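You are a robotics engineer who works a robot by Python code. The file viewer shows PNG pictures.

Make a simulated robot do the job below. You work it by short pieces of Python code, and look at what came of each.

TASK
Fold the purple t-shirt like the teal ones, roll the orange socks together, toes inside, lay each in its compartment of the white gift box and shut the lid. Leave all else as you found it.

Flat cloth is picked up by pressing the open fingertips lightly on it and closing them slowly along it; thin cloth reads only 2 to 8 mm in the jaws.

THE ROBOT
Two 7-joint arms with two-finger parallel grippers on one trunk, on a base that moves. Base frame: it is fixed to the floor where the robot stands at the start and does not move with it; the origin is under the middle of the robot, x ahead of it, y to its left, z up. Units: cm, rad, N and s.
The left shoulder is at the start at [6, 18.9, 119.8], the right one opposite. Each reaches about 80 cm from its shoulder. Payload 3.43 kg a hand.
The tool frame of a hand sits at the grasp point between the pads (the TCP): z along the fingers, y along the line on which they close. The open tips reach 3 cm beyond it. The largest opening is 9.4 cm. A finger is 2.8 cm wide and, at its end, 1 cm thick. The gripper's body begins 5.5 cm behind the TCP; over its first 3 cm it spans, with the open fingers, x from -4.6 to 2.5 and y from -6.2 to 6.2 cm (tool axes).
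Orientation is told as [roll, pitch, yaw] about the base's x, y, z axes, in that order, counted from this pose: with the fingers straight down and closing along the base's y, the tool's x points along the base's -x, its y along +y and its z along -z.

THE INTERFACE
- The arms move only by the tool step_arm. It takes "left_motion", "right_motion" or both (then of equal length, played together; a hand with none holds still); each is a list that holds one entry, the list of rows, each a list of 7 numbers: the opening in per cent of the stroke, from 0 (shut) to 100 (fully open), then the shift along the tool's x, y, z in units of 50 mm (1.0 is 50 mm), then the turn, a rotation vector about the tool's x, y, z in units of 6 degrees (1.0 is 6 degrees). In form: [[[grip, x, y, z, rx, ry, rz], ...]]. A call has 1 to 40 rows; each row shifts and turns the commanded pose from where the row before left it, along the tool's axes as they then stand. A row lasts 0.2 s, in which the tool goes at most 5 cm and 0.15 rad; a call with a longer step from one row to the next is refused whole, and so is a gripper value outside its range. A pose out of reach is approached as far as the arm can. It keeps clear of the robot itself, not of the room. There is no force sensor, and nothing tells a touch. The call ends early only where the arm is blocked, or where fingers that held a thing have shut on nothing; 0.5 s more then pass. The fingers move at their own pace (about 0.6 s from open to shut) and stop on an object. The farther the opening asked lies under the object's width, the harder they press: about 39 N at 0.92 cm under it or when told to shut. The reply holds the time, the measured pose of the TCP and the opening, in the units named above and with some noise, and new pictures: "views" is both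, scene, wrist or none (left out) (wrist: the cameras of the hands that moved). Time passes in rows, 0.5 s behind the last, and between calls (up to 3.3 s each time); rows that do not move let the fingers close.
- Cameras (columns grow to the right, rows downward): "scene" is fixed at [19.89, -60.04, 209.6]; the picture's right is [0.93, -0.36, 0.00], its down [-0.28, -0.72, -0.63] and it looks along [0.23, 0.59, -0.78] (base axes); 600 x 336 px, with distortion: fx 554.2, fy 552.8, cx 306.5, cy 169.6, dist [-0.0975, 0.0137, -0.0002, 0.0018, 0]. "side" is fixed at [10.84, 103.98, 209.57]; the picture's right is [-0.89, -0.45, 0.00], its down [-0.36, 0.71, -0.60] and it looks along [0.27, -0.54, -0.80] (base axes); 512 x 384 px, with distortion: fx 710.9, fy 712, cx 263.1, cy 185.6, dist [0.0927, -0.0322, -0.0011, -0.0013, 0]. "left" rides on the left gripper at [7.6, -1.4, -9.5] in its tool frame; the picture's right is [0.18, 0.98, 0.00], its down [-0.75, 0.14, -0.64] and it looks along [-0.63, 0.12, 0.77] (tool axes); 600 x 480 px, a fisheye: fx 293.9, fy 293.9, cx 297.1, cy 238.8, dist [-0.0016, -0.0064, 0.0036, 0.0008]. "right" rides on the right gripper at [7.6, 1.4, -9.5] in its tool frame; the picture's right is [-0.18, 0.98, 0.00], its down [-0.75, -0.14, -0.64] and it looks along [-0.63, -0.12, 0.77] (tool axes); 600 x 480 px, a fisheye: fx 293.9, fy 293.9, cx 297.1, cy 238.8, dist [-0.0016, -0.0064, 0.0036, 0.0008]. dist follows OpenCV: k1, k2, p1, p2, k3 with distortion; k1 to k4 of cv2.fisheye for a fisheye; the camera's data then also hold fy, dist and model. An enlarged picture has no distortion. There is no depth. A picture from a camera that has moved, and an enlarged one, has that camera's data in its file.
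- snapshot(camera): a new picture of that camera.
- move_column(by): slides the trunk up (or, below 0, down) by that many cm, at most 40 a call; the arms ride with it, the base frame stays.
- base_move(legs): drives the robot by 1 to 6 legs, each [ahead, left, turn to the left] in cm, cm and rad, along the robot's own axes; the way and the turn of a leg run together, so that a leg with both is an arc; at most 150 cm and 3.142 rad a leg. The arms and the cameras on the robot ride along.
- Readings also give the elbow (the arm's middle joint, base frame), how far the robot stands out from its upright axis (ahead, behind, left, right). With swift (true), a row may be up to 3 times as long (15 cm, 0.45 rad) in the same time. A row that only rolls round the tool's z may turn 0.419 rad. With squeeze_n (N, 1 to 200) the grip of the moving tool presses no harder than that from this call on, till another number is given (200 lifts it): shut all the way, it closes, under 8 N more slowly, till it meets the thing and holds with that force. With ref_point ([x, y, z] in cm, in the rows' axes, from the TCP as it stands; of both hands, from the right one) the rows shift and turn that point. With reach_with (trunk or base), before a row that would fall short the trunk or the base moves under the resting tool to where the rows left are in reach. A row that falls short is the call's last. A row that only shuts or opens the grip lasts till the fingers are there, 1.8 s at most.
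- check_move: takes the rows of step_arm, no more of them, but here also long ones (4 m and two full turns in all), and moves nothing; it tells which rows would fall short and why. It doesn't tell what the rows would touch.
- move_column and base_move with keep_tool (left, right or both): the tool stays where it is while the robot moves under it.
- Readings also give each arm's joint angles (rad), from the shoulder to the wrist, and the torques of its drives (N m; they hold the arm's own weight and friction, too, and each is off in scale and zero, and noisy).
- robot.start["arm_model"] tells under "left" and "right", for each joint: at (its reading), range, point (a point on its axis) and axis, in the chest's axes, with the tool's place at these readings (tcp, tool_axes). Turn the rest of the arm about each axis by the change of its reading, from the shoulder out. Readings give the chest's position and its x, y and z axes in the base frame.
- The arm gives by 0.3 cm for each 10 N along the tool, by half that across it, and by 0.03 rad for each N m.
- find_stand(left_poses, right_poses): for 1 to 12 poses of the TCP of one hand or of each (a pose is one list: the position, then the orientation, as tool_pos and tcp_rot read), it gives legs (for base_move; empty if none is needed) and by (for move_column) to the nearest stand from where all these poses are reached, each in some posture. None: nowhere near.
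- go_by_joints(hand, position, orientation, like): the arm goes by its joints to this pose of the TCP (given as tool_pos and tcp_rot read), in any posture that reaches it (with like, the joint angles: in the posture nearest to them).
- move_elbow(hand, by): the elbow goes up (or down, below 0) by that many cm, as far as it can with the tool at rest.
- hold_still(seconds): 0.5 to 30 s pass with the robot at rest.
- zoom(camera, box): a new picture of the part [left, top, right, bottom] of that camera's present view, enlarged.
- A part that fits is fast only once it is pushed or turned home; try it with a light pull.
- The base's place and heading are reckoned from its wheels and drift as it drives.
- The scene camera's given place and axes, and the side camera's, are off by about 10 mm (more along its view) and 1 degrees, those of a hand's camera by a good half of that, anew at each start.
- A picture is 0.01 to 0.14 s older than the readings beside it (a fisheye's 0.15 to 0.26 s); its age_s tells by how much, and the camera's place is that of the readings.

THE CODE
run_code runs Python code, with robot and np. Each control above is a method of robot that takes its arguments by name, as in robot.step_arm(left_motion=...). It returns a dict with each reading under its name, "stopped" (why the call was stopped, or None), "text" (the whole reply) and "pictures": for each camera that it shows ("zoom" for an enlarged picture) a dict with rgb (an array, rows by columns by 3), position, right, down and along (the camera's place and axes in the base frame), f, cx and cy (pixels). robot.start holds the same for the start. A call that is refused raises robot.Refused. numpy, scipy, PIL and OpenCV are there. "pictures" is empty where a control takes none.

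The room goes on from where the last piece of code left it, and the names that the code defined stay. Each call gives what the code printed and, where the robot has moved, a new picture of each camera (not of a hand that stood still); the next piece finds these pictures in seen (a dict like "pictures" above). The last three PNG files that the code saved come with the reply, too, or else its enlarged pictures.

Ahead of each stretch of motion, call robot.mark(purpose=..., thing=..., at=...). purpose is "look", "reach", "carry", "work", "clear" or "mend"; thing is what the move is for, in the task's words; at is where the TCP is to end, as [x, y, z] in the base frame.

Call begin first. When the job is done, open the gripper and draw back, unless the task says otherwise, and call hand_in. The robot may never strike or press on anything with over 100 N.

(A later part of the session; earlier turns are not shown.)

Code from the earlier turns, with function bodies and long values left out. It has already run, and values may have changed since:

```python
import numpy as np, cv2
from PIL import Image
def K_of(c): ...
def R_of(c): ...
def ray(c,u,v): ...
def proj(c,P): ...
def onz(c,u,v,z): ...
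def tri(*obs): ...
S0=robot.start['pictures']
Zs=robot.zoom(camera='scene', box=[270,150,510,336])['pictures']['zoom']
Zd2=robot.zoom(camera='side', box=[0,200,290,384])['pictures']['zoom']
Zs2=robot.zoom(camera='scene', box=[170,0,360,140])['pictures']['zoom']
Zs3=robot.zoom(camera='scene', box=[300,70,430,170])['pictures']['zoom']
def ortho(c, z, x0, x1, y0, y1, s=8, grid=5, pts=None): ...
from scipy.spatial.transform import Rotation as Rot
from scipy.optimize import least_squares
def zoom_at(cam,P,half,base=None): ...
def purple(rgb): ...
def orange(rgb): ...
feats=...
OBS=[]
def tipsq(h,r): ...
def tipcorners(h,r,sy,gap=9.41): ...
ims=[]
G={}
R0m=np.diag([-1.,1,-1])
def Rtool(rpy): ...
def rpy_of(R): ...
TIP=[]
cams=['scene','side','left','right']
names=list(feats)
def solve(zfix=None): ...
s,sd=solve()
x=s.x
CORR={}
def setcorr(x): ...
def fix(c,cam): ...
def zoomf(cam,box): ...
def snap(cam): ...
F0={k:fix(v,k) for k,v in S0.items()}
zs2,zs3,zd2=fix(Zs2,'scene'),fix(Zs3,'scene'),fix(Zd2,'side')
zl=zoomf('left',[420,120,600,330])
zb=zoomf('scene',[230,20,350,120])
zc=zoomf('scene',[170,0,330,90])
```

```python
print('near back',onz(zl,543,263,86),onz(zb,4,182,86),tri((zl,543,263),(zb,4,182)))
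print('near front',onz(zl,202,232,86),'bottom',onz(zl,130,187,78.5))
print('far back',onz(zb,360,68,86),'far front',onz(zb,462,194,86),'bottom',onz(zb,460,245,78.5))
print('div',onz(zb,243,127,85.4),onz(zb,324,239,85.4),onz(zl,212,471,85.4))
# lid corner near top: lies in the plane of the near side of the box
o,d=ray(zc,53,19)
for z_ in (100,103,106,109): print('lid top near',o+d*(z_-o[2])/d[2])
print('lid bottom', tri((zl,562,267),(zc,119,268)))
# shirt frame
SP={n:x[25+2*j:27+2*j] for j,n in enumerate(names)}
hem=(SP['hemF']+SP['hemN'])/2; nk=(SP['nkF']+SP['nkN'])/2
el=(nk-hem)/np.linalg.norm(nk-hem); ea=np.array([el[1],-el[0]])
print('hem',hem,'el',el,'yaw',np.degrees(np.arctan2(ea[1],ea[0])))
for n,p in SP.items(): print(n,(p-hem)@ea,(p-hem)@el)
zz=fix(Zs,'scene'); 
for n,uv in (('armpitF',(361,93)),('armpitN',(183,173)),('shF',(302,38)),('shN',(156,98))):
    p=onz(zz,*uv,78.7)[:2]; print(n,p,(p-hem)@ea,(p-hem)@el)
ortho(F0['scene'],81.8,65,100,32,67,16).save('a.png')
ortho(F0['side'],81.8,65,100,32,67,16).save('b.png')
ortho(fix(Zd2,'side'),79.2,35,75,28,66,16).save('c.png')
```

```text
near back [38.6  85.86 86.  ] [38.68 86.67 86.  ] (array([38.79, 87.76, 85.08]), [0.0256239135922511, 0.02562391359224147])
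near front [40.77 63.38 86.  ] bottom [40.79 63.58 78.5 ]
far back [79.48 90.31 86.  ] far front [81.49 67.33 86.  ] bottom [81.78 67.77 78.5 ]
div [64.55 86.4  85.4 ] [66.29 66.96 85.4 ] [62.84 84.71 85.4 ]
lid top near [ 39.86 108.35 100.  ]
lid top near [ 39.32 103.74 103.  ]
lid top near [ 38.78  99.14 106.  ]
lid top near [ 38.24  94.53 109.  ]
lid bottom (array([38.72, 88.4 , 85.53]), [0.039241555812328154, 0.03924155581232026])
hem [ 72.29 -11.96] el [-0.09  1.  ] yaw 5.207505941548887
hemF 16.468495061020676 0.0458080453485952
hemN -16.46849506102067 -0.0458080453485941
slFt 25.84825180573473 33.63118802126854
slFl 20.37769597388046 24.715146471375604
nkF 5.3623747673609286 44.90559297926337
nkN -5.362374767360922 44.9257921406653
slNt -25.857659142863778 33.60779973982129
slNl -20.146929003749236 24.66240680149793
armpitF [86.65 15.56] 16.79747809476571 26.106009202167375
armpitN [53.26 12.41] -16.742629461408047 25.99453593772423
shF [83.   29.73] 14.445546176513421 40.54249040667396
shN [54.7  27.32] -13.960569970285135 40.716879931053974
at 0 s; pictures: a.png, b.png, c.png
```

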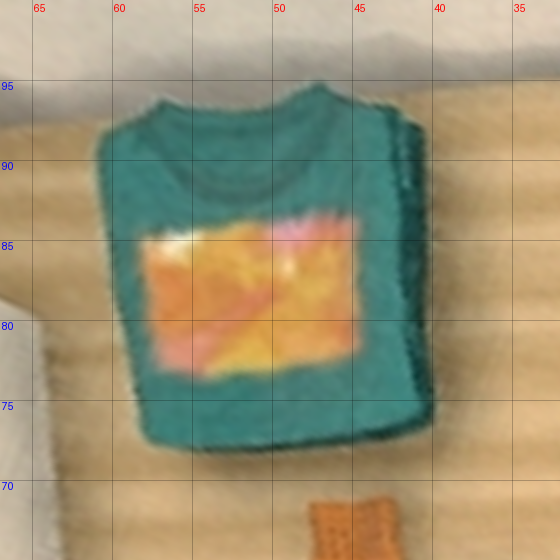

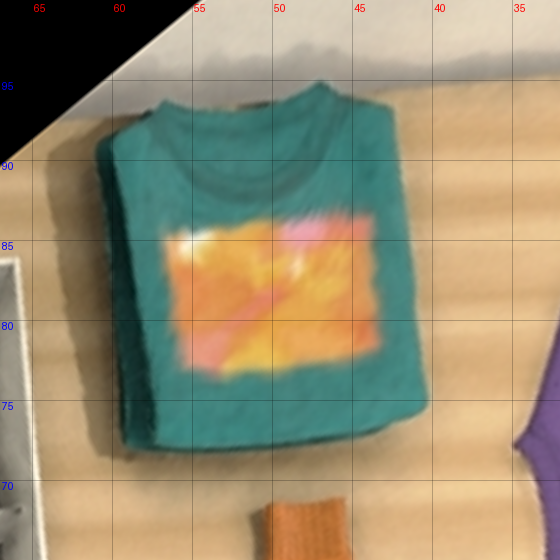

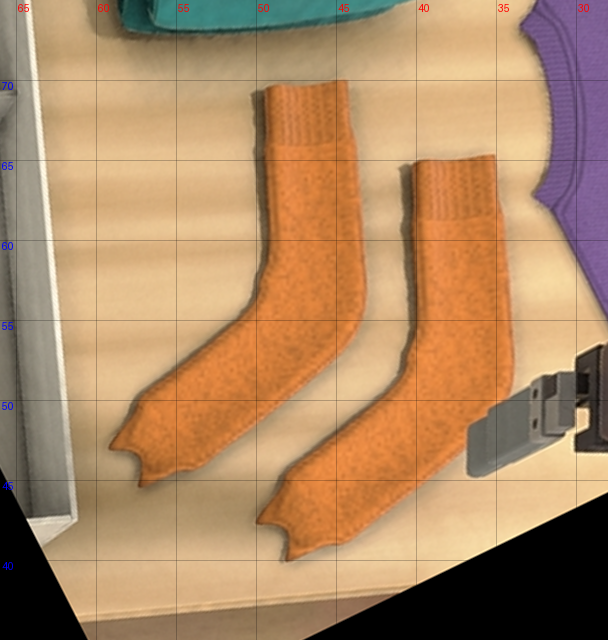

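```python
AM=robot.start['arm_model']
def fk_chest(h,q,all_=False):
    m=AM[h];T=np.eye(4);pts=[]
    for i in range(7):
        a=np.array(m['axis'][i]);a=a/np.linalg.norm(a);p=np.array(m['point'][i])
        pts.append(T[:3,:3]@p+T[:3,3])
        th=q[i]-m['at'][i];Kx=np.array([[0,-a[2],a[1]],[a[2],0,-a[0]],[-a[1],a[0],0]])
        Ri=np.eye(3)+np.sin(th)*Kx+(1-np.cos(th))*Kx@Kx
        Ti=np.eye(4);Ti[:3,:3]=Ri;Ti[:3,3]=p-Ri@p;T=T@Ti
    p=T[:3,:3]@np.array(m['tcp'])+T[:3,3];R=T[:3,:3]@np.array(m['tool_axes']).T
    return (p,R,np.array(pts)) if all_ else (p,R)
def Rz(a): return Rot.from_euler('z',a).as_matrix()
def ik(h,p,R,stand,q0=None,margin=0.05):
    bx,by,bh,cz=stand;Rb=Rz(bh)
    pc=Rb.T@(np.array(p)-[bx,by,cz]);Rc=Rb.T@R
    rg=np.array(AM[h]['range']);lo=rg[:,0]+margin;hi=rg[:,1]-margin
    if q0 is None:
        q0=np.array(AM[h]['at']);sh=np.array(AM[h]['point'][0])
        az=np.arctan2(pc[1]-sh[1],pc[0]-sh[0]);sg=1 if h=='left' else -1
        q0[0]=sg*az; yaw=np.arctan2(-Rc[1,0],-Rc[0,0]); q0[6]=sg*((yaw-az+np.pi)%(2*np.pi)-np.pi)
    q0=np.clip(q0,lo+1e-3,hi-1e-3)
    def r(q):
        a,B=fk_chest(h,q);return np.r_[a-pc,20*Rot.from_matrix(B@Rc.T).as_rotvec(),0.03*(q-q0)]
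    s=least_squares(r,q0,bounds=(lo,hi),max_nfev=60)
    return s.x,float(np.linalg.norm(s.fun[:6]))
YS=np.radians(5.2); ZT=78.5
def sp(a,l,z=0): return np.r_[hem+a*ea+l*el,z]
def Rg(yaw,tilt=0,roll=0):
    # yaw about z; tilt>0: fingers point along the hand's forward (+x at yaw 0); roll>0: fingers point to the hand's left
    return Rz(yaw)@Rot.from_euler('y',-tilt).as_matrix()@Rot.from_euler('x',roll).as_matrix()@R0m
print(Rg(0,0.3,0)[:,2],Rg(0,0,0.3)[:,2])
for cz in (110,115,120,125,130):
    row=[]
    for tilt in (-30,-15,0,15,30):
        ok=[d for d in range(10,80,2) if ik('left',[5.83+d,18.75,81.5],Rg(0,np.radians(tilt)),(0,0,0,cz))[1]<0.1]
        row.append((tilt,min(ok),max(ok)) if ok else (tilt,None))
    print(cz,row)
print('column foot',onz(F0['side'],491,259,28),onz(F0['side'],452,380,28))
```

```text
[ 0.3   0.   -0.96] [ 0.    0.3  -0.96]
110 [(-30, 10, 32), (-15, 10, 44), (0, 10, 54), (15, 10, 62), (30, 10, 68)]
115 [(-30, 10, 34), (-15, 10, 44), (0, 10, 54), (15, 10, 62), (30, 10, 66)]
120 [(-30, 10, 34), (-15, 10, 46), (0, 10, 54), (15, 10, 60), (30, 10, 64)]
125 [(-30, 10, 34), (-15, 10, 44), (0, 10, 54), (15, 10, 58), (30, 10, 62)]
130 [(-30, 10, 34), (-15, 10, 44), (0, 10, 52), (15, 10, 56), (30, 10, 60)]
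column foot [  1.41 -21.17  28.  ] [ 0.11 19.   28.  ]
at 0 s; pictures: none, as the robot has not moved
```

```python
z=robot.zoom(camera='side', box=[360,100,512,384])
z=robot.zoom(camera='scene', box=[0,130,260,336])
z=robot.zoom(camera='left', box=[60,0,600,200])
```

```text
at 0 s; pictures: 047_zoom.png, 048_zoom.png, 049_zoom.png
```

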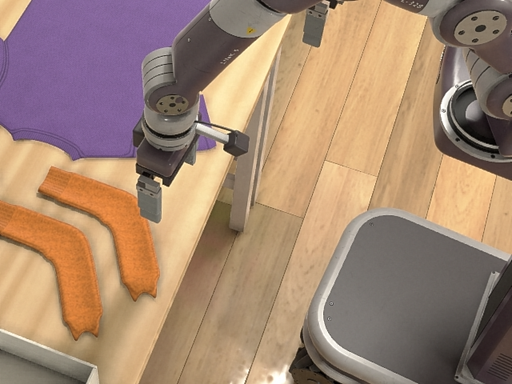

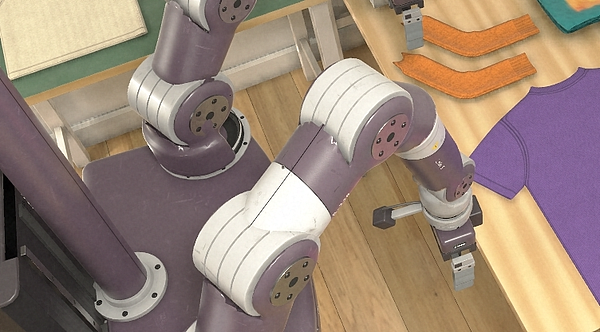

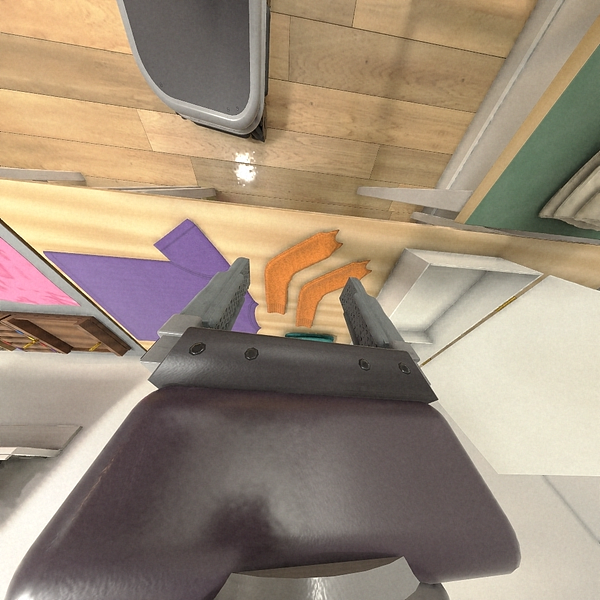

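```python
D=np.radians
def tilt_range(h,tip,stand,yaw=YS):
    ok=[]
    for t in range(-45,55,5):
        R=Rg(yaw,D(t))
        if ik(h,np.array(tip)-3*R[:,2],R,stand)[1]<0.1: ok.append(t)
    return (min(ok),max(ok)) if ok else None
for stand in [(28,20,D(-8),119.8),(30,20,D(-6),119.8),(30,18,0,119.8),(17,10,0,119.8)]:
    print(stand)
    for n,h,p in (('nS0','left',sp(-22,29.5,78.5)),('nS1','left',sp(4,29.5,80)),('nH0','right',sp(-15.8,3.5,78.5)),('nH1','right',sp(-2.3,3.5,80)),('fS0','left',sp(22,29.5,78.5)),('fH0','right',sp(15.8,3.5,78.5))):
        print('  ',n,p,tilt_range(h,p,stand))
```

```text
(28, 20, np.float64(-0.13962634015954636), 119.8)
   nS0 [47.71 15.42 78.5 ] (-45, 20)
   nS1 [73.6  17.78 80.  ] (-20, 50)
   nH0 [56.24 -9.91 78.5 ] (-40, 50)
   nH1 [69.69 -8.68 80.  ] (-20, 50)
   fS0 [91.53 19.42 78.5 ] (10, 50)
   fH0 [87.71 -7.04 78.5 ] (5, 50)
(30, 20, np.float64(-0.10471975511965978), 119.8)
   nS0 [47.71 15.42 78.5 ] (-45, 20)
   nS1 [73.6  17.78 80.  ] (-20, 50)
   nH0 [56.24 -9.91 78.5 ] (-40, 50)
   nH1 [69.69 -8.68 80.  ] (-25, 50)
   fS0 [91.53 19.42 78.5 ] (5, 50)
   fH0 [87.71 -7.04 78.5 ] (0, 50)
(30, 18, 0, 119.8)
   nS0 [47.71 15.42 78.5 ] (-45, 15)
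   nS1 [73.6  17.78 80.  ] (-20, 50)
   nH0 [56.24 -9.91 78.5 ] (-45, 50)
   nH1 [69.69 -8.68 80.  ] (-25, 50)
   fS0 [91.53 19.42 78.5 ] (10, 50)
   fH0 [87.71 -7.04 78.5 ] (-5, 50)
(17, 10, 0, 119.8)
   nS0 [47.71 15.42 78.5 ] (-40, 50)
   nS1 [73.6  17.78 80.  ] (-5, 50)
   nH0 [56.24 -9.91 78.5 ] (-30, 50)
   nH1 [69.69 -8.68 80.  ] (-10, 50)
   fS0 [91.53 19.42 78.5 ] (40, 50)
   fH0 [87.71 -7.04 78.5 ] (25, 50)
at 0 s; pictures: none, as the robot has not moved
```

```python
from scipy.interpolate import PchipInterpolator
LAST={'r':robot.start}
CMD={}
def sync(r,hands=('left','right')):
    for h in hands: CMD[h]=[np.array(r[h+'_tool_pos'],float),Rtool(r[h+'_tcp_rot']),None if h not in CMD else CMD[h][2]]
def show(r):
    LAST['r']=r
    print('t',r['time_s'],'stopped',r['stopped'],'base',r['robot x, y, heading'])
    for h in ('left','right'):
        p=np.array(r[h+'_tool_pos']);R=Rtool(r[h+'_tcp_rot'])
        print(' ',h,'tip',p+3*R[:,2],'ytr',np.degrees(ytr(R)),'gap',r[h+'_finger_gap'],'err',p-CMD[h][0],'q',np.array(r[h+'_joint angles']),'tq',np.array(r[h+'_joint torques']))
def ytr(R):
    y,p,r=Rot.from_matrix(R@R0m.T).as_euler('ZYX'); return np.array([y,-p,r])
sync(robot.start); CMD['left'][2]=CMD['right'][2]=9.41
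def base_to(x,y,hd,**kw):
    bx,by,bh=LAST['r']['robot x, y, heading']; t=hd-bh
    d=Rz(-bh)[:2,:2]@np.array([x-bx,y-by])
    if abs(t)>1e-4:
        V=np.array([[np.sin(t),-(1-np.cos(t))],[1-np.cos(t),np.sin(t)]])/t; d=np.linalg.solve(V,d)
    r=robot.base_move(legs=[[float(d[0]),float(d[1]),float(t)]],**kw); sync(r); show(r); return r
robot.mark(purpose='reach',thing='purple t-shirt',at=[49.0,16.5,81.5])
r=base_to(30,20,D(-6))
print(r['text'])
```

```text
t 2.4 stopped None base [29.79, 19.57, -0.101]
  left tip [74.97 54.94 96.9 ] ytr [-6.3   0.23 -0.11] gap 9.41 err [0. 0. 0.] q [ 0.54  0.61  0.24  1.7   0.01  0.6  -0.54] tq [ -0.29 -12.2   -8.84  -5.28  -0.06   0.03   0.05]
  right tip [63.8  13.97 92.34] ytr [-5.9   0.23  0.23] gap 9.41 err [0. 0. 0.] q [-0.53  0.47  0.46  1.91  0.    0.3   0.53] tq [ -0.37  -9.07 -10.21  -2.25   0.2    0.11   0.03]
time_s: 2.4
left_tool_pos: [74.96, 54.95, 99.9]
left_tcp_rot: [-0.002, -0.004, -0.11]
left_finger_gap: 9.41
left_joint angles: [0.536, 0.606, 0.236, 1.702, 0.005, 0.597, -0.543]
left_joint torques: [-0.29, -12.2, -8.84, -5.28, -0.06, 0.03, 0.05]
left_elbow: [58.4, 47.4, 140.79]
right_tool_pos: [63.79, 13.96, 95.34]
right_tcp_rot: [0.004, -0.004, -0.103]
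right_finger_gap: 9.41
right_joint angles: [-0.531, 0.466, 0.464, 1.909, 0.002, 0.297, 0.525]
right_joint torques: [-0.37, -9.07, -10.21, -2.25, 0.2, 0.11, 0.03]
right_elbow: [53.41, 9.29, 140.71]
trunk travel left (down, up): [-77.0, 22.0]
robot x, y, heading: [29.79, 19.57, -0.101]
stands out: [47.0, 24.0, 46.0, 28.0]
chest position: [29.38, 19.62, 119.76]
chest axes: [[0.9944, -0.1053, 0.0], [0.1053, 0.9944, 0.0], [0.0, 0.0, 1.0]]
at 2 s; pictures: scene, right, left, side
```

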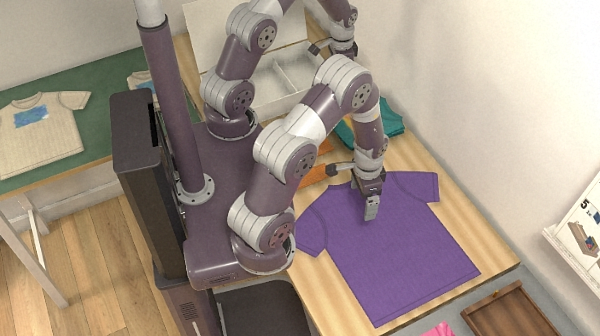

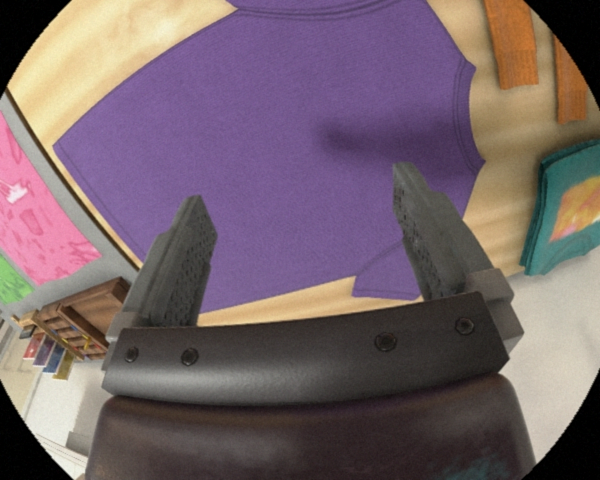

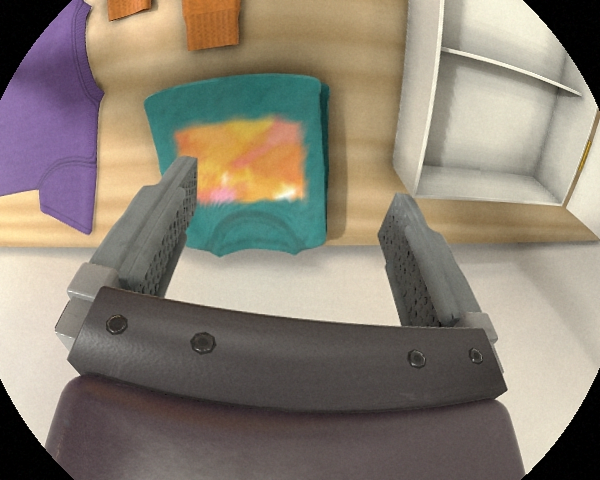

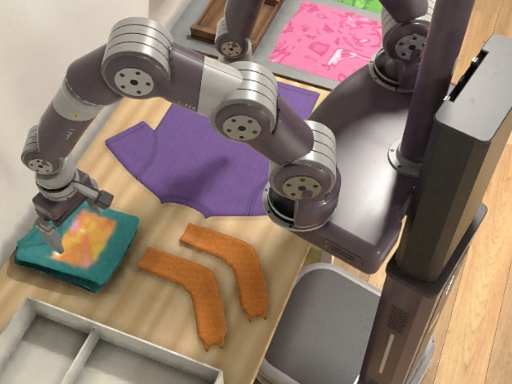

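```python
F1={k:fix(v,k) for k,v in seen.items()}
pts=[list(p) for p in SP.values()]
ortho(F1['right'],78.7,40,100,-20,50,12,pts=pts).save('a.png')
ortho(F1['left'],78.7,55,100,5,75,12,pts=pts).save('b.png')
def corner(cam,xy,dr,z=78.7,maskf=purple,half=35,rad=2.5,base=None):
    c=fix(zoom_at(cam,[xy[0],xy[1],z],half,base if base is not None else seen[cam]),cam)
    m=maskf(cv2.GaussianBlur(c['rgb'],(0,0),1.5)).astype(np.uint8)
    m=cv2.morphologyEx(m,cv2.MORPH_OPEN,np.ones((3,3),np.uint8))
    vs,us=np.nonzero(m)
    Dd=np.stack([(us-c['cx'])/c['f'],(vs-c['cy'])/c['f'],np.ones(len(us))],1)@R_of(c)
    P=c['position']+Dd*((z-c['position'][2])/Dd[:,2])[:,None]
    ok=np.hypot(P[:,0]-xy[0],P[:,1]-xy[1])<rad
    i=np.argmax(np.where(ok,P[:,:2]@np.array(dr),-1e9)); return P[i],(c,us[i],vs[i])
for cam,ns in (('right',['hemN','nkN','nkF','slFl']),('left',['nkF','slFt','slFl'])):
    for n in ns:
        P,_=corner(cam,SP[n],feats[n][1]); print(cam,n,P[:2]-SP[n])
print('shoulder base L',tri((F1['scene'],232,126),(F1['side'],301,208)))
for z_ in (100,104,108): print(z_,onz(F1['side'],300,247,z_),onz(F1['side'],372,271,z_),onz(F1['scene'],200,288,z_),onz(F1['side'],330,95,z_))
```

```text
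right hemN [-0.76 -0.57]
right nkN [-0.73 -0.29]
right nkF [-0.87 -0.23]
right slFl [-0.39 -0.42]
left nkF [-0.56 -0.17]
left slFt [-0.35 -0.31]
left slFl [-0.16 -0.55]
shoulder base L (array([ 37.9 ,  38.7 , 107.48]), [0.2074412992959079, 0.20744129929591493])
100 [ 36.17  41.66 100.  ] [ 22.89  40.36 100.  ] [ 18.62   1.51 100.  ] [ 46.53   5.12 100.  ]
104 [ 35.26  43.95 104.  ] [ 22.46  42.7  104.  ] [ 18.68  -0.73 104.  ] [ 45.23   8.74 104.  ]
108 [ 34.34  46.24 108.  ] [ 22.03  45.03 108.  ] [ 18.74  -2.96 108.  ] [ 43.94  12.37 108.  ]
at 2 s; pictures: a.png, b.png
```

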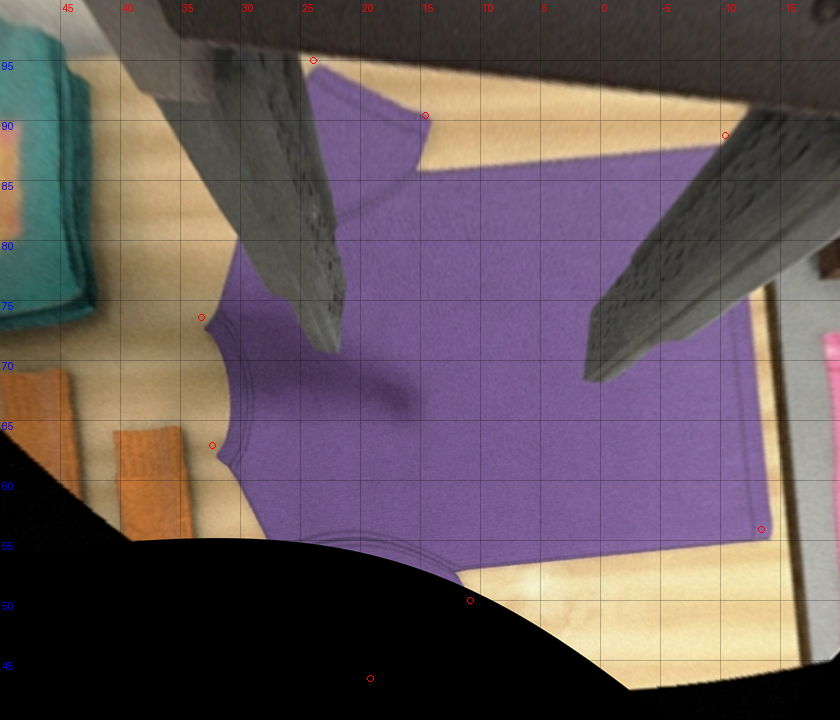

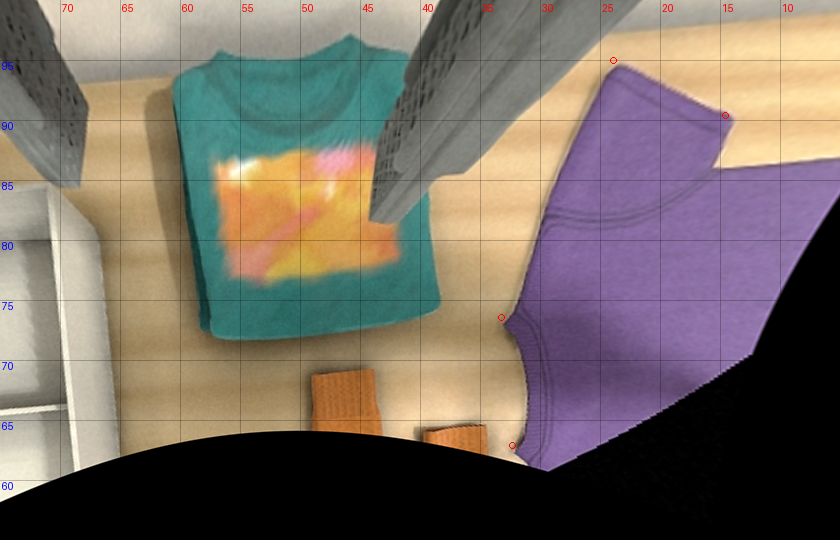

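```python
OFF=np.array([-0.6,-0.35,0.])
GMAX=9.41
def cur(h):
    p,R,g=CMD[h]; return np.r_[p+3*R[:,2],ytr(R),g]
def K(p,yaw,tilt=0,roll=0,gap=0): return np.r_[p,yaw,tilt,roll,gap]
def path(h,keys,times,ease=True):
    # keys: states [tip xyz,yaw,tilt,roll,gap] at row numbers 'times'; starts from the commanded state
    X=np.array([cur(h)]+list(keys));T=np.array([0]+list(times),float)
    X[:,3]=np.unwrap(X[:,3])
    if ease: X=np.vstack([X[0],X,X[-1]]);T=np.r_[-1,T,T[-1]+1]
    return PchipInterpolator(T,X)(np.arange(1,times[-1]+1))
def to_rows(h,states):
    p,R,g=CMD[h];p=p.copy();rows=[]
    for s in states:
        if isinstance(s,tuple): pn,Rn,g=s
        else: Rn=Rg(*s[3:6]);pn=s[:3]-3*Rn[:,2];g=s[6]
        d=R.T@(pn-p)/5;w=np.degrees(Rot.from_matrix(R.T@Rn).as_rotvec())/6
        rows.append([float(np.clip(g/GMAX*100,0,100))]+[float(v) for v in np.r_[d,w]]);p,R=pn,Rn
    return rows,[p,R,g]
def chk(**st):
    kw={}
    for h,s in st.items():
        rows,_=to_rows(h,s);kw[h+'_motion']=[rows];a=np.array(rows)
        print(h,len(rows),'max step cm %.2f rad %.3f'%(np.linalg.norm(a[:,1:4],axis=1).max()*5,np.linalg.norm(a[:,4:],axis=1).max()*D(6)))
    print(robot.check_move(**kw)['text'])
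def run(views='none',opts={},**st):
    kw={};new={}
    for h,s in st.items():
        rows,new[h]=to_rows(h,s);kw[h+'_motion']=[rows]
    r=robot.step_arm(views=views,**kw,**opts)
    for h in new: CMD[h]=new[h]
    show(r)
    if r['stopped']: print('STOPPED:',r['text']); sync(r,list(new))
    return r
def spo(a,l,z): return sp(a,l,z)+OFF
tS=D(10);tH=D(35)
nrm=np.array([0.84,0.54]);mS=np.array([-23.0,29.15])+1.9*nrm
kL=K(spo(*mS,ZT+2.5),YS+D(31),tS,0,5.0)
kR=K(spo(-16.5+0.9+1.0,3.7,ZT+2.8),YS,tH,0,4.8)
pl=path('left',[kL+[9,12,7,-0.2,0,0,1.5],kL],[9,16]);pr=path('right',[kR+[1,5,5,0,-0.2,0,1],kR],[9,16])
chk(left=pl,right=pr)
```

```text
left 16 max step cm 5.15 rad 0.086
right 16 max step cm 3.24 rad 0.068
left hand would fall short: row 10, 11, 12, 13, 14, 15, 16 (row 10: the arm would meet the robot's body; short by 2.4 cm and 0.035 rad; no clear posture reaches the last pose from here; it does with the base -7.1 cm ahead and 7.1 to the left; it does with the tool turned by [0.035, 0.262, 0.035] rad about the base axes; with reach_with the robot looks for a place from which the rows are in reach)
right hand would fall short: row 7, 8, 9, 10, 11, 12, 13, 14, 15, 16 (row 7: joint 2, 5 at its end (1 is at the shoulder); short by 2.9 cm and 0.07 rad; another posture of the arm reaches the last pose; with reach_with the robot looks for a place from which the rows are in reach)
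at 2 s; pictures: scene, side
```

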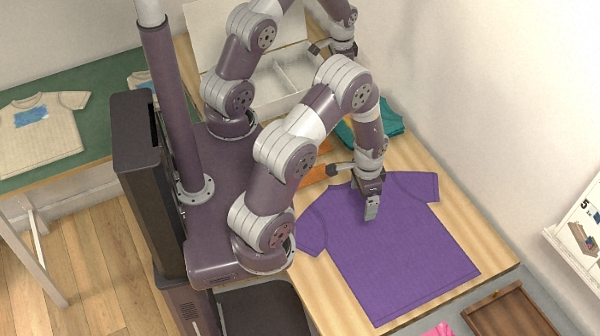

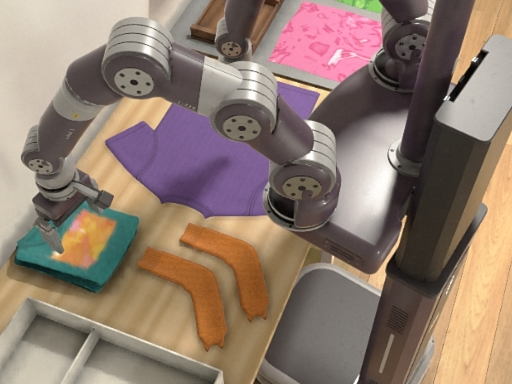

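```python
tS=D(9);tH=D(4)
nrmF=np.array([-0.84,0.54]);mS=np.array([23.0,29.15])+0.3*nrmF
kL=K(spo(*mS,ZT+2.0),YS-D(31),tS,0,5.0)
kR=K(spo(16.3,3.7,ZT+2.0),YS,tH,0,4.8)
pl=path('left',[kL+[-4,9,7,0.15,0,0,1.5],kL],[8,15]);pr=path('right',[kR+[-5,5,5,0,0,0,1],kR],[8,15])
chk(left=pl,right=pr)
def arc(a0,a1,l0,l1,z0,z1,hgt,y0,y1,t0,t1,gap,n):
    out=[]
    for i in range(1,n+1):
        u=i/n;u=0.5*u+0.5*(u*u*(3-2*u));th=np.pi*u;w=(1-np.cos(th))/2
        out.append(K(spo(a0+(a1-a0)*w,l0+(l1-l0)*w,z0+(z1-z0)*u+hgt*np.sin(th)),y0+(y1-y0)*u,t0+(t1-t0)*u,0,gap))
    return np.array(out)
aL=arc(mS[0],-4.3,mS[1],mS[1],ZT,ZT+1.8,9,YS-D(31),YS+D(25),tS,D(40),0,22)
aR=arc(16.3,3.5,3.7,3.7,ZT,ZT+1.8,4,YS,YS,tH,D(45),0,22)
chk(left=np.vstack([pl,aL]),right=np.vstack([pr,aR]))
```

```text
left 15 max step cm 5.31 rad 0.042
right 15 max step cm 4.41 rad 0.038
every row is in reach
left 37 max step cm 5.31 rad 0.063
right 37 max step cm 4.41 rad 0.041
every row is in reach
at 2 s; pictures: scene, side
```

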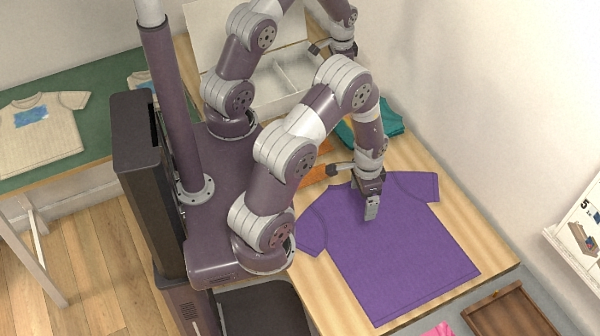

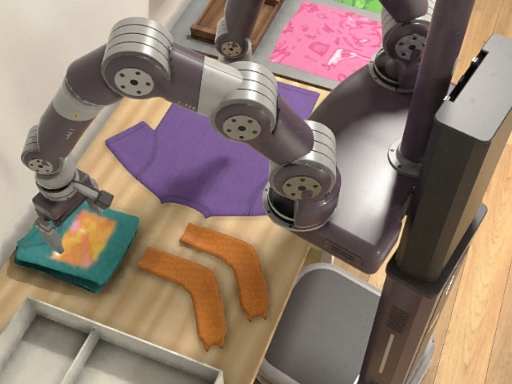

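```python
print('table back edge',[onz(F1['left'],u,v,ZT) for u,v in ((20,246),(100,246),(350,245))])
R=Rg(*kL[3:6]);p=kL[:3]-3*R[:,2]
print('hand max x',max((p+R@np.array([a,b,c]))[0] for a in(-4.6,2.5) for b in(-6.2,6.2) for c in(-5.5,-8.5)))
pl=path('left',[kL+[-4,10,7,0.15,0,0,1.5],kL],[10,17]);pr=path('right',[kR+[-5,5,5,0,0,0,1],kR],[10,17])
edge=onz(F1['left'],100,246,ZT)[0]
if edge>96.3:
    robot.mark(purpose='reach',thing='purple t-shirt',at=list(kL[:3]+[0,0,1]))
    r=run(left=pl,right=pr)
```

```text
table back edge [array([99.42,  0.76, 78.5 ]), array([97.12, 24.79, 78.5 ]), array([93.54, 64.29, 78.5 ])]
hand max x 97.27998068686227
t 6.9 stopped None base [29.78, 19.57, -0.101]
  left tip [91.76 19.01 80.41] ytr [-25.73   8.71  -0.17] gap 4.99 err [ 0.08  0.07 -0.08] q [-0.22  1.42  0.07  0.85  0.04  0.65 -0.15] tq [ -0.58 -17.91 -10.21  -5.8   -0.07  -0.18   0.09]
  right tip [87.66 -7.15 80.5 ] ytr [ 4.98  4.01 -0.11] gap 4.99 err [ 0.07  0.   -0.  ] q [ 0.04  1.35  0.14  0.89  0.02  0.7  -0.24] tq [  0.29 -15.3  -13.    -3.36   0.29  -0.02  -0.01]
at 7 s; pictures: scene, right, left, side
```

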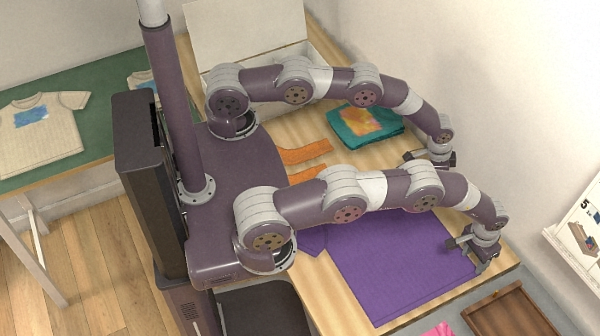

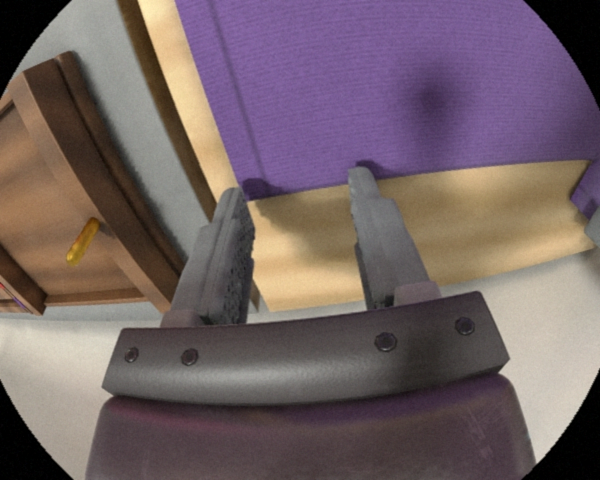

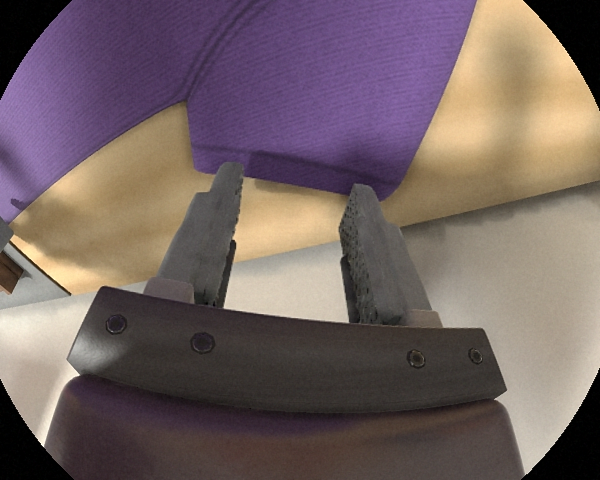

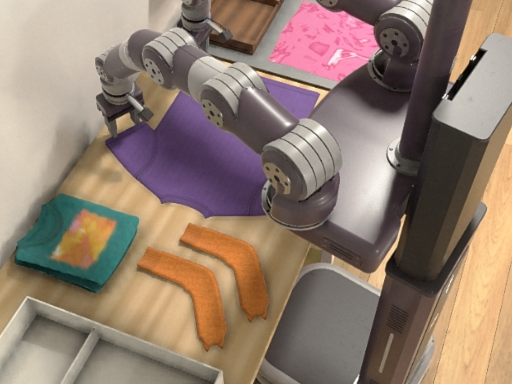

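```python
def finger_pts(h,r=None,dz=0):
    r=r or LAST['r'];p=np.array(r[h+'_tool_pos']);R=Rtool(r[h+'_tcp_rot']);g=r[h+'_finger_gap']/2
    return [np.array([p+R@[a,s*b,3]+[0,0,dz] for a,b in((1.4,g),(1.4,g+1),(-1.4,g+1),(-1.4,g))]) for s in(-1,1)]
def overlay(h,box=[170,90,430,300],zland=ZT+0.2,raw=False,extra=None):
    c=zoomf(h,box) if not raw else robot.zoom(camera=h,box=box)['pictures']['zoom']
    im=np.ascontiguousarray(c['rgb']).copy()
    for P in finger_pts(h):
        cv2.polylines(im,[proj(c,P).astype(np.int32)],True,(255,0,0),1)
        if zland:
            Q=P.copy();Q[:,2]=zland;cv2.polylines(im,[proj(c,Q).astype(np.int32)],True,(0,255,0),1)
    if extra is not None:
        for u,v in proj(c,extra): cv2.circle(im,(int(u),int(v)),3,(0,0,255),-1)
    return im,c
a,cl=overlay('left');b,cr=overlay('right')
Image.fromarray(np.hstack([a,b])).save('a.png')
a,_=overlay('left',raw=True);b,_=overlay('right',raw=True)
Image.fromarray(np.hstack([a,b])).save('b.png')
for cam,ns in (('right',['hemF']),('left',['slFt','slFl'])):
    for n in ns:
        P,_=corner(cam,SP[n],feats[n][1],half=60); print(cam,n,P[:2]-SP[n]-OFF[:2])
```

```text
right hemF [0.84 0.25]
left slFt [0.24 0.08]
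left slFl [ 0.22 -0.12]
at 7 s; pictures: a.png, b.png
```

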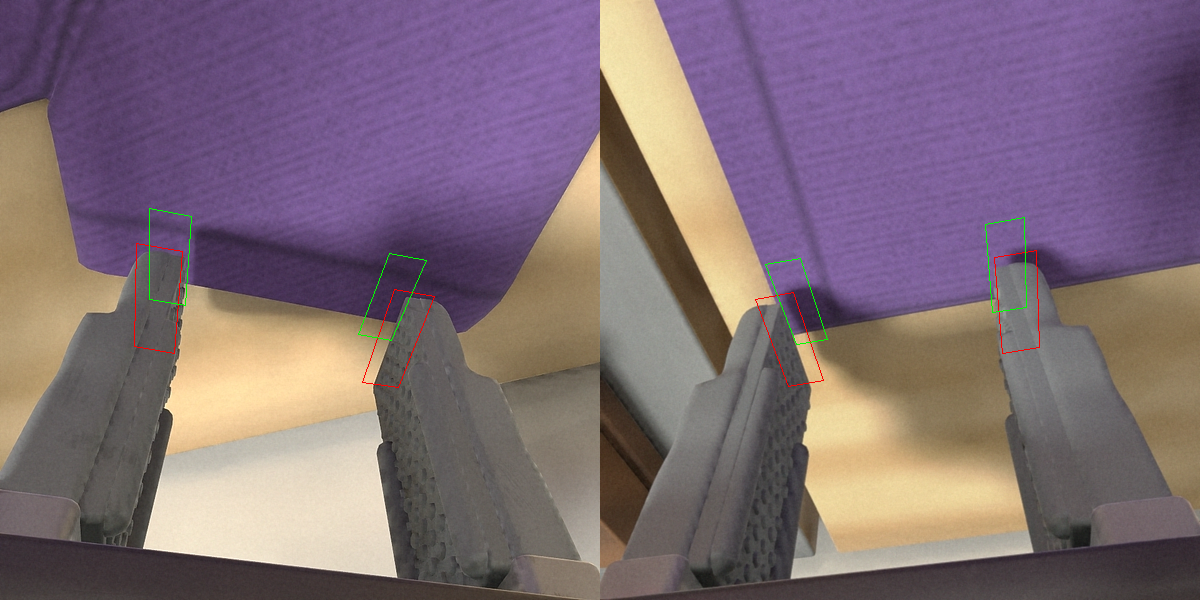

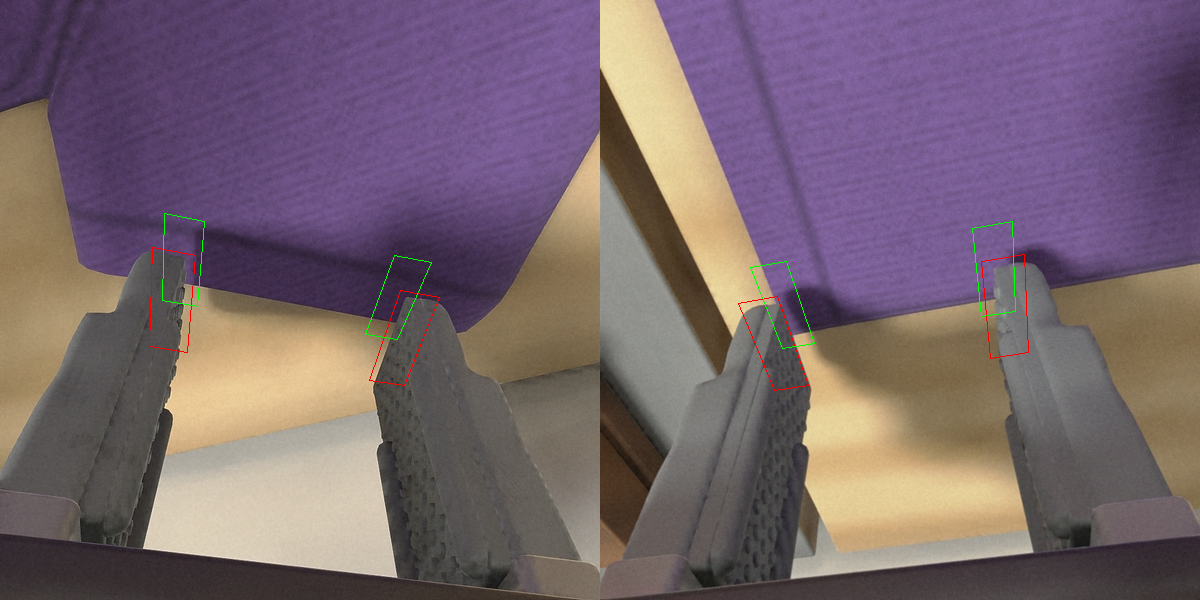

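```python
kL2=cur('left')+[0.4,-0.2,0,0,0,0,0];kL2[2]=ZT+0.35
kR2=cur('right')+[0.5,0.65,0,0,0,0,0];kR2[2]=ZT+0.25;kR2[6]=5.0
r=run(left=path('left',[kL2+[0,0,0.7,0,0,0,0],kL2],[2,5]),right=path('right',[kR2+[0,0,0.7,0,0,0,0],kR2],[2,5]))
a,cl=overlay('left');b,cr=overlay('right')
Image.fromarray(np.hstack([a,b])).save('a.png')
```

```text
t 8.1 stopped None base [29.78, 19.57, -0.101]
  left tip [92.18 18.84 78.76] ytr [-25.73   8.71  -0.17] gap 4.99 err [ 0.1   0.1  -0.08] q [-0.22  1.5   0.04  0.76  0.04  0.68 -0.15] tq [ -0.54 -17.37  -9.6   -5.69  -0.08  -0.12   0.13]
  right tip [88.22 -6.46 78.73] ytr [ 4.98  3.9  -0.11] gap 4.99 err [ 0.14  0.04 -0.02] q [ 0.02  1.44  0.11  0.81  0.02  0.72 -0.23] tq [  0.64 -15.52 -12.92  -3.6    0.31  -0.06  -0.05]
at 8 s; pictures: scene, right, left, side, a.png
```

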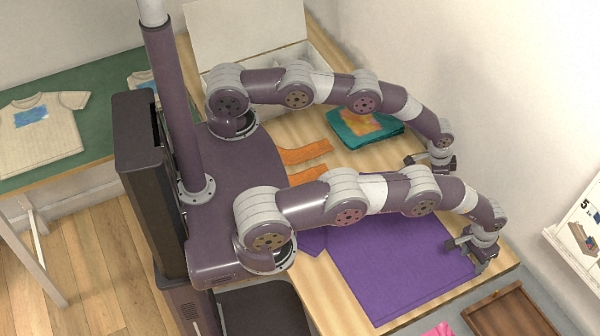

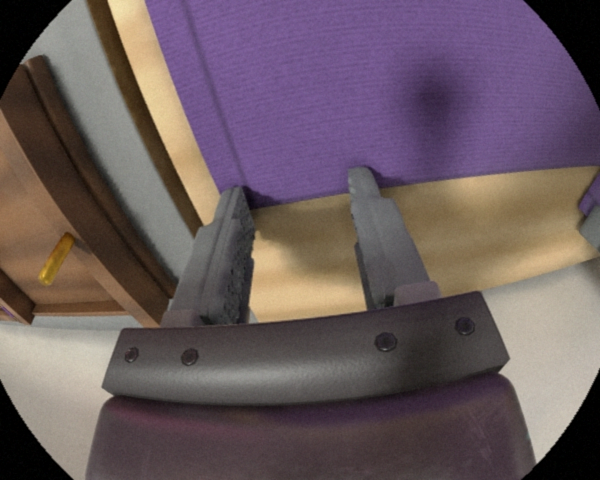

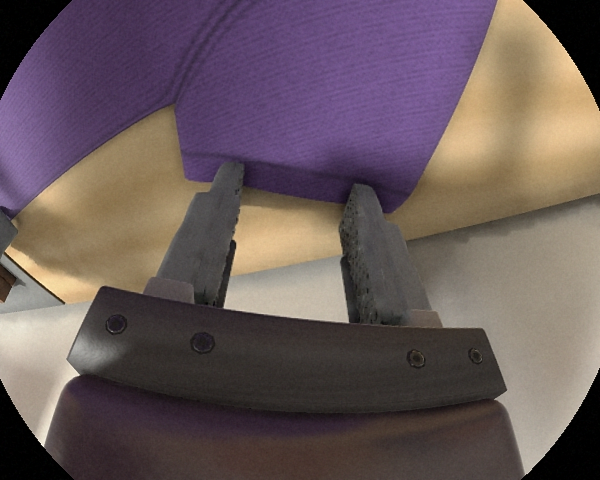

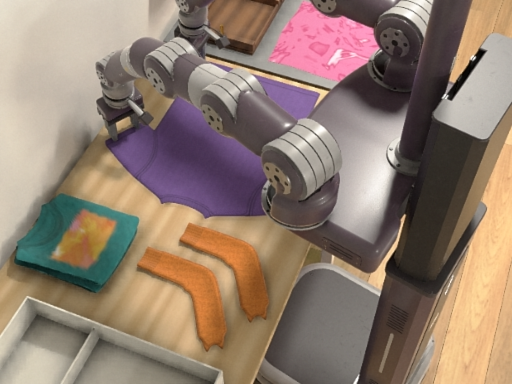

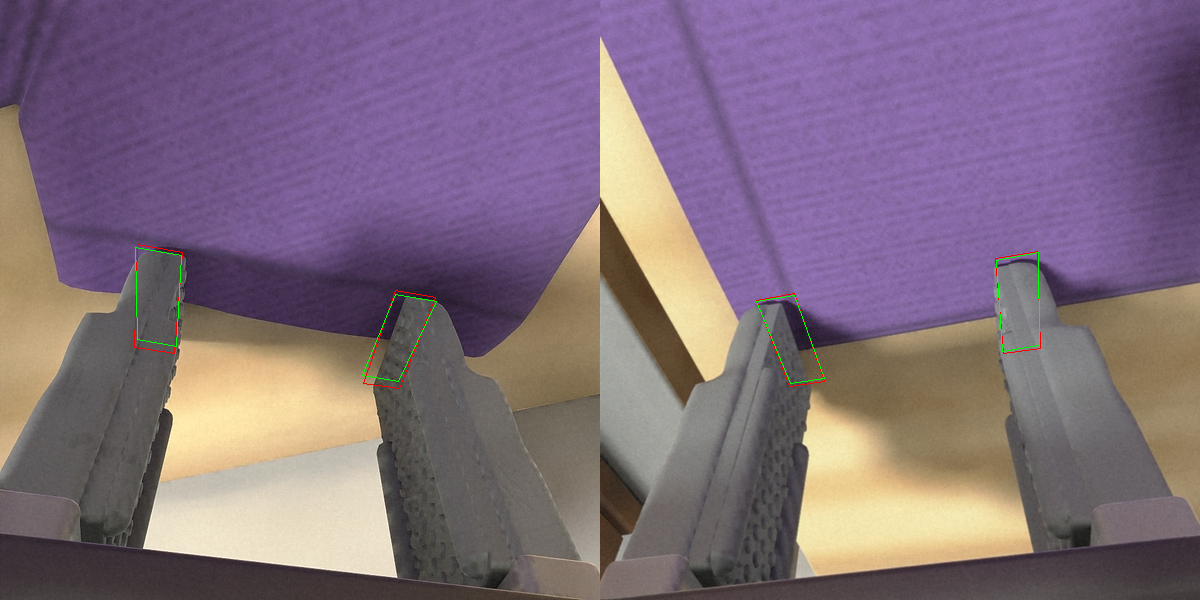

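```python
kL3=cur('left')+[0,0,-0.3,0,0,0,0];kR3=cur('right')+[0,0,-0.4,0,0,0,0]
r=run(left=path('left',[kL3],[2]),right=path('right',[kR3],[2]))
a,cl=overlay('left');b,cr=overlay('right')
Image.fromarray(np.hstack([a,b])).save('a.png')
```

```text
t 8.8 stopped None base [29.78, 19.57, -0.101]
  left tip [92.14 18.83 78.7 ] ytr [-25.67   8.82  -0.17] gap 4.99 err [0.06 0.09 0.15] q [-0.22  1.51  0.04  0.75  0.04  0.68 -0.15] tq [ -0.57 -15.47  -8.27  -4.74  -0.04   0.07   0.08]
  right tip [88.18 -6.42 78.58] ytr [ 4.98  4.01 -0.23] gap 4.99 err [0.09 0.08 0.23] q [ 0.02  1.44  0.1   0.8   0.02  0.72 -0.23] tq [  0.22 -13.09 -11.76  -3.3    0.29   0.08   0.02]
at 9 s; pictures: scene, side, a.png
```

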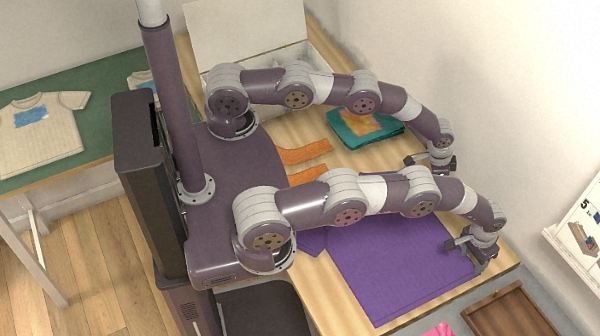

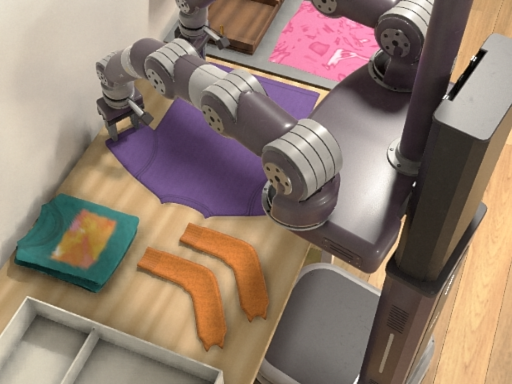

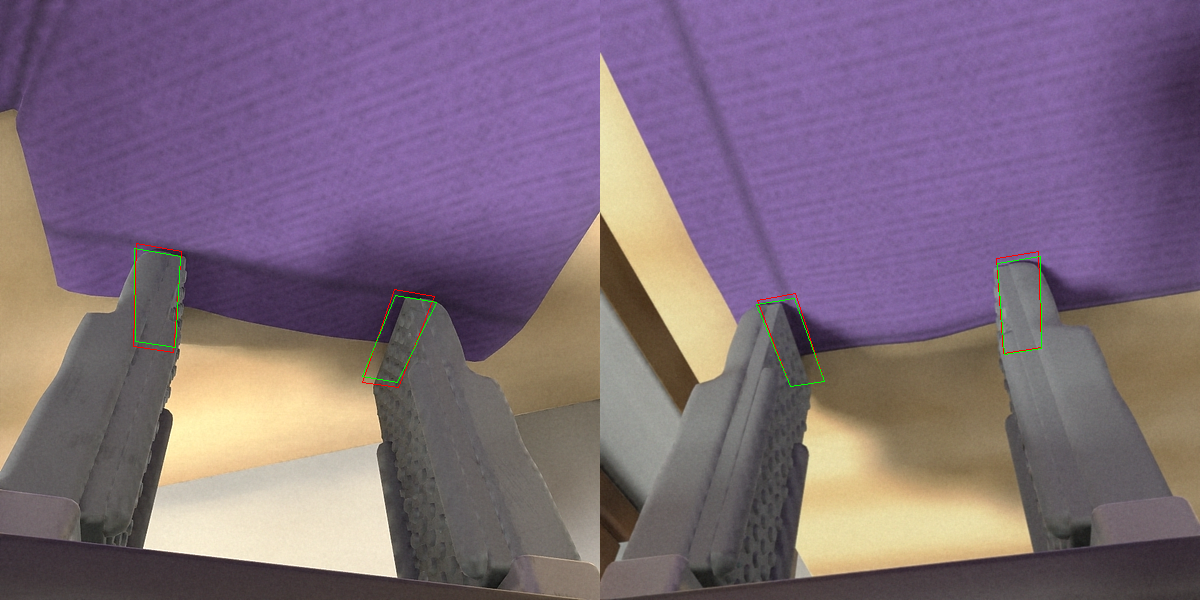

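```python
def closing(h,shift=(0,0,0),n=7,gend=1.4):
    s=cur(h);g0=s[6];out=[]
    for i in range(1,n+1):
        k=s.copy();k[6]=g0+(gend-g0)*i/n;k[:3]+=np.array(shift)*(g0-k[6])/g0;out.append(k)
    k=s.copy();k[6]=0;k[:3]+=shift;out+=[k,k,k]
    return np.array(out)
robot.mark(purpose='work',thing='purple t-shirt',at=list(spo(-4,29,ZT+4)))
r=run(left=closing('left'),right=closing('right',np.r_[1.1*el,0]))
```

```text
t 10.9 stopped None base [29.78, 19.57, -0.101]
  left tip [92.17 18.8  78.71] ytr [-25.61   8.82  -0.11] gap 0.53 err [0.09 0.05 0.16] q [-0.22  1.52  0.03  0.75  0.03  0.69 -0.15] tq [ -0.08 -15.28  -8.94  -5.43  -0.25  -0.25   0.08]
  right tip [88.05 -5.44 78.59] ytr [ 5.27  3.9  -0.29] gap 0.45 err [ 0.07 -0.02  0.24] q [ 0.    1.43  0.11  0.81  0.01  0.71 -0.21] tq [ -0.25 -12.9  -10.78  -2.87   0.52   0.19  -0.01]
at 11 s; pictures: scene, right, left, side
```

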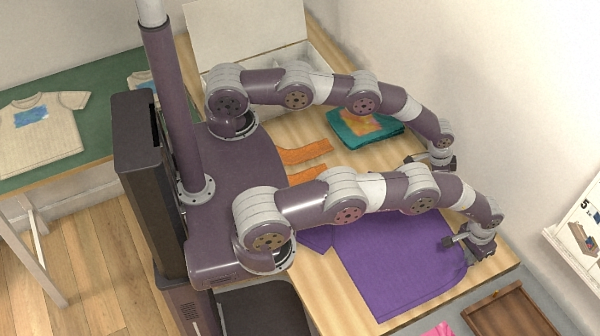

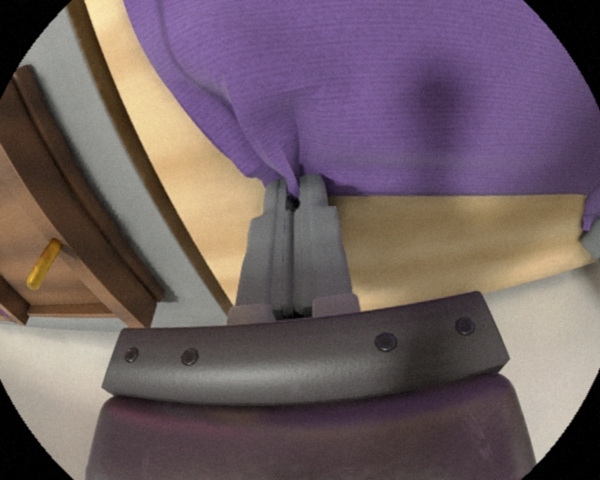

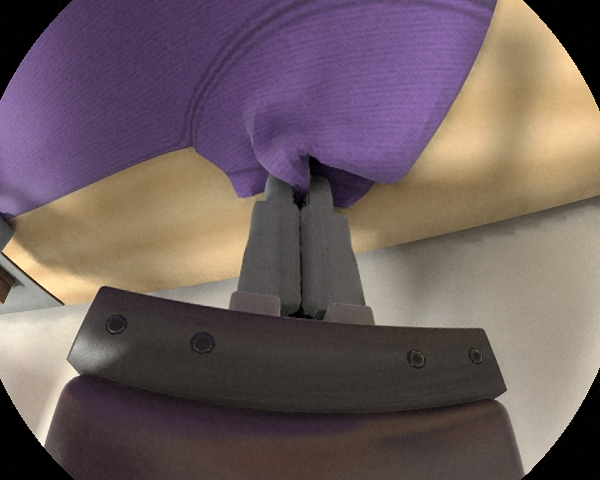

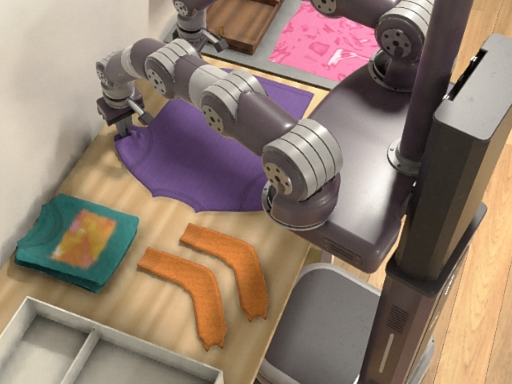

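```python
pts=[list(p) for p in SP.values()]
def tops(z=78.7,x0=40,x1=100,y0=-20,y1=45,s=9,pts=None,cams_=('scene','side')):
    ims=[]
    for cam in cams_:
        base=snap(cam)
        uv=proj(base,[[a,b,z] for a in(x0,x1) for b in(y0,y1)]);H,W=base['rgb'].shape[:2]
        l,t=np.maximum(uv.min(0),0);r_,b_=np.minimum(uv.max(0),[W,H])
        ims.append(np.array(ortho(zoomf(cam,[l,t,r_,b_]),z,x0,x1,y0,y1,s,pts=pts)))
    return Image.fromarray(np.hstack(ims))
tops(pts=pts).save('a.png')
a,cl=overlay('left',[130,20,430,260],0);b,cr=overlay('right',[130,20,430,260],0)
Image.fromarray(np.hstack([a,b])).save('b.png')
```

```text
at 11 s; pictures: a.png, b.png
```

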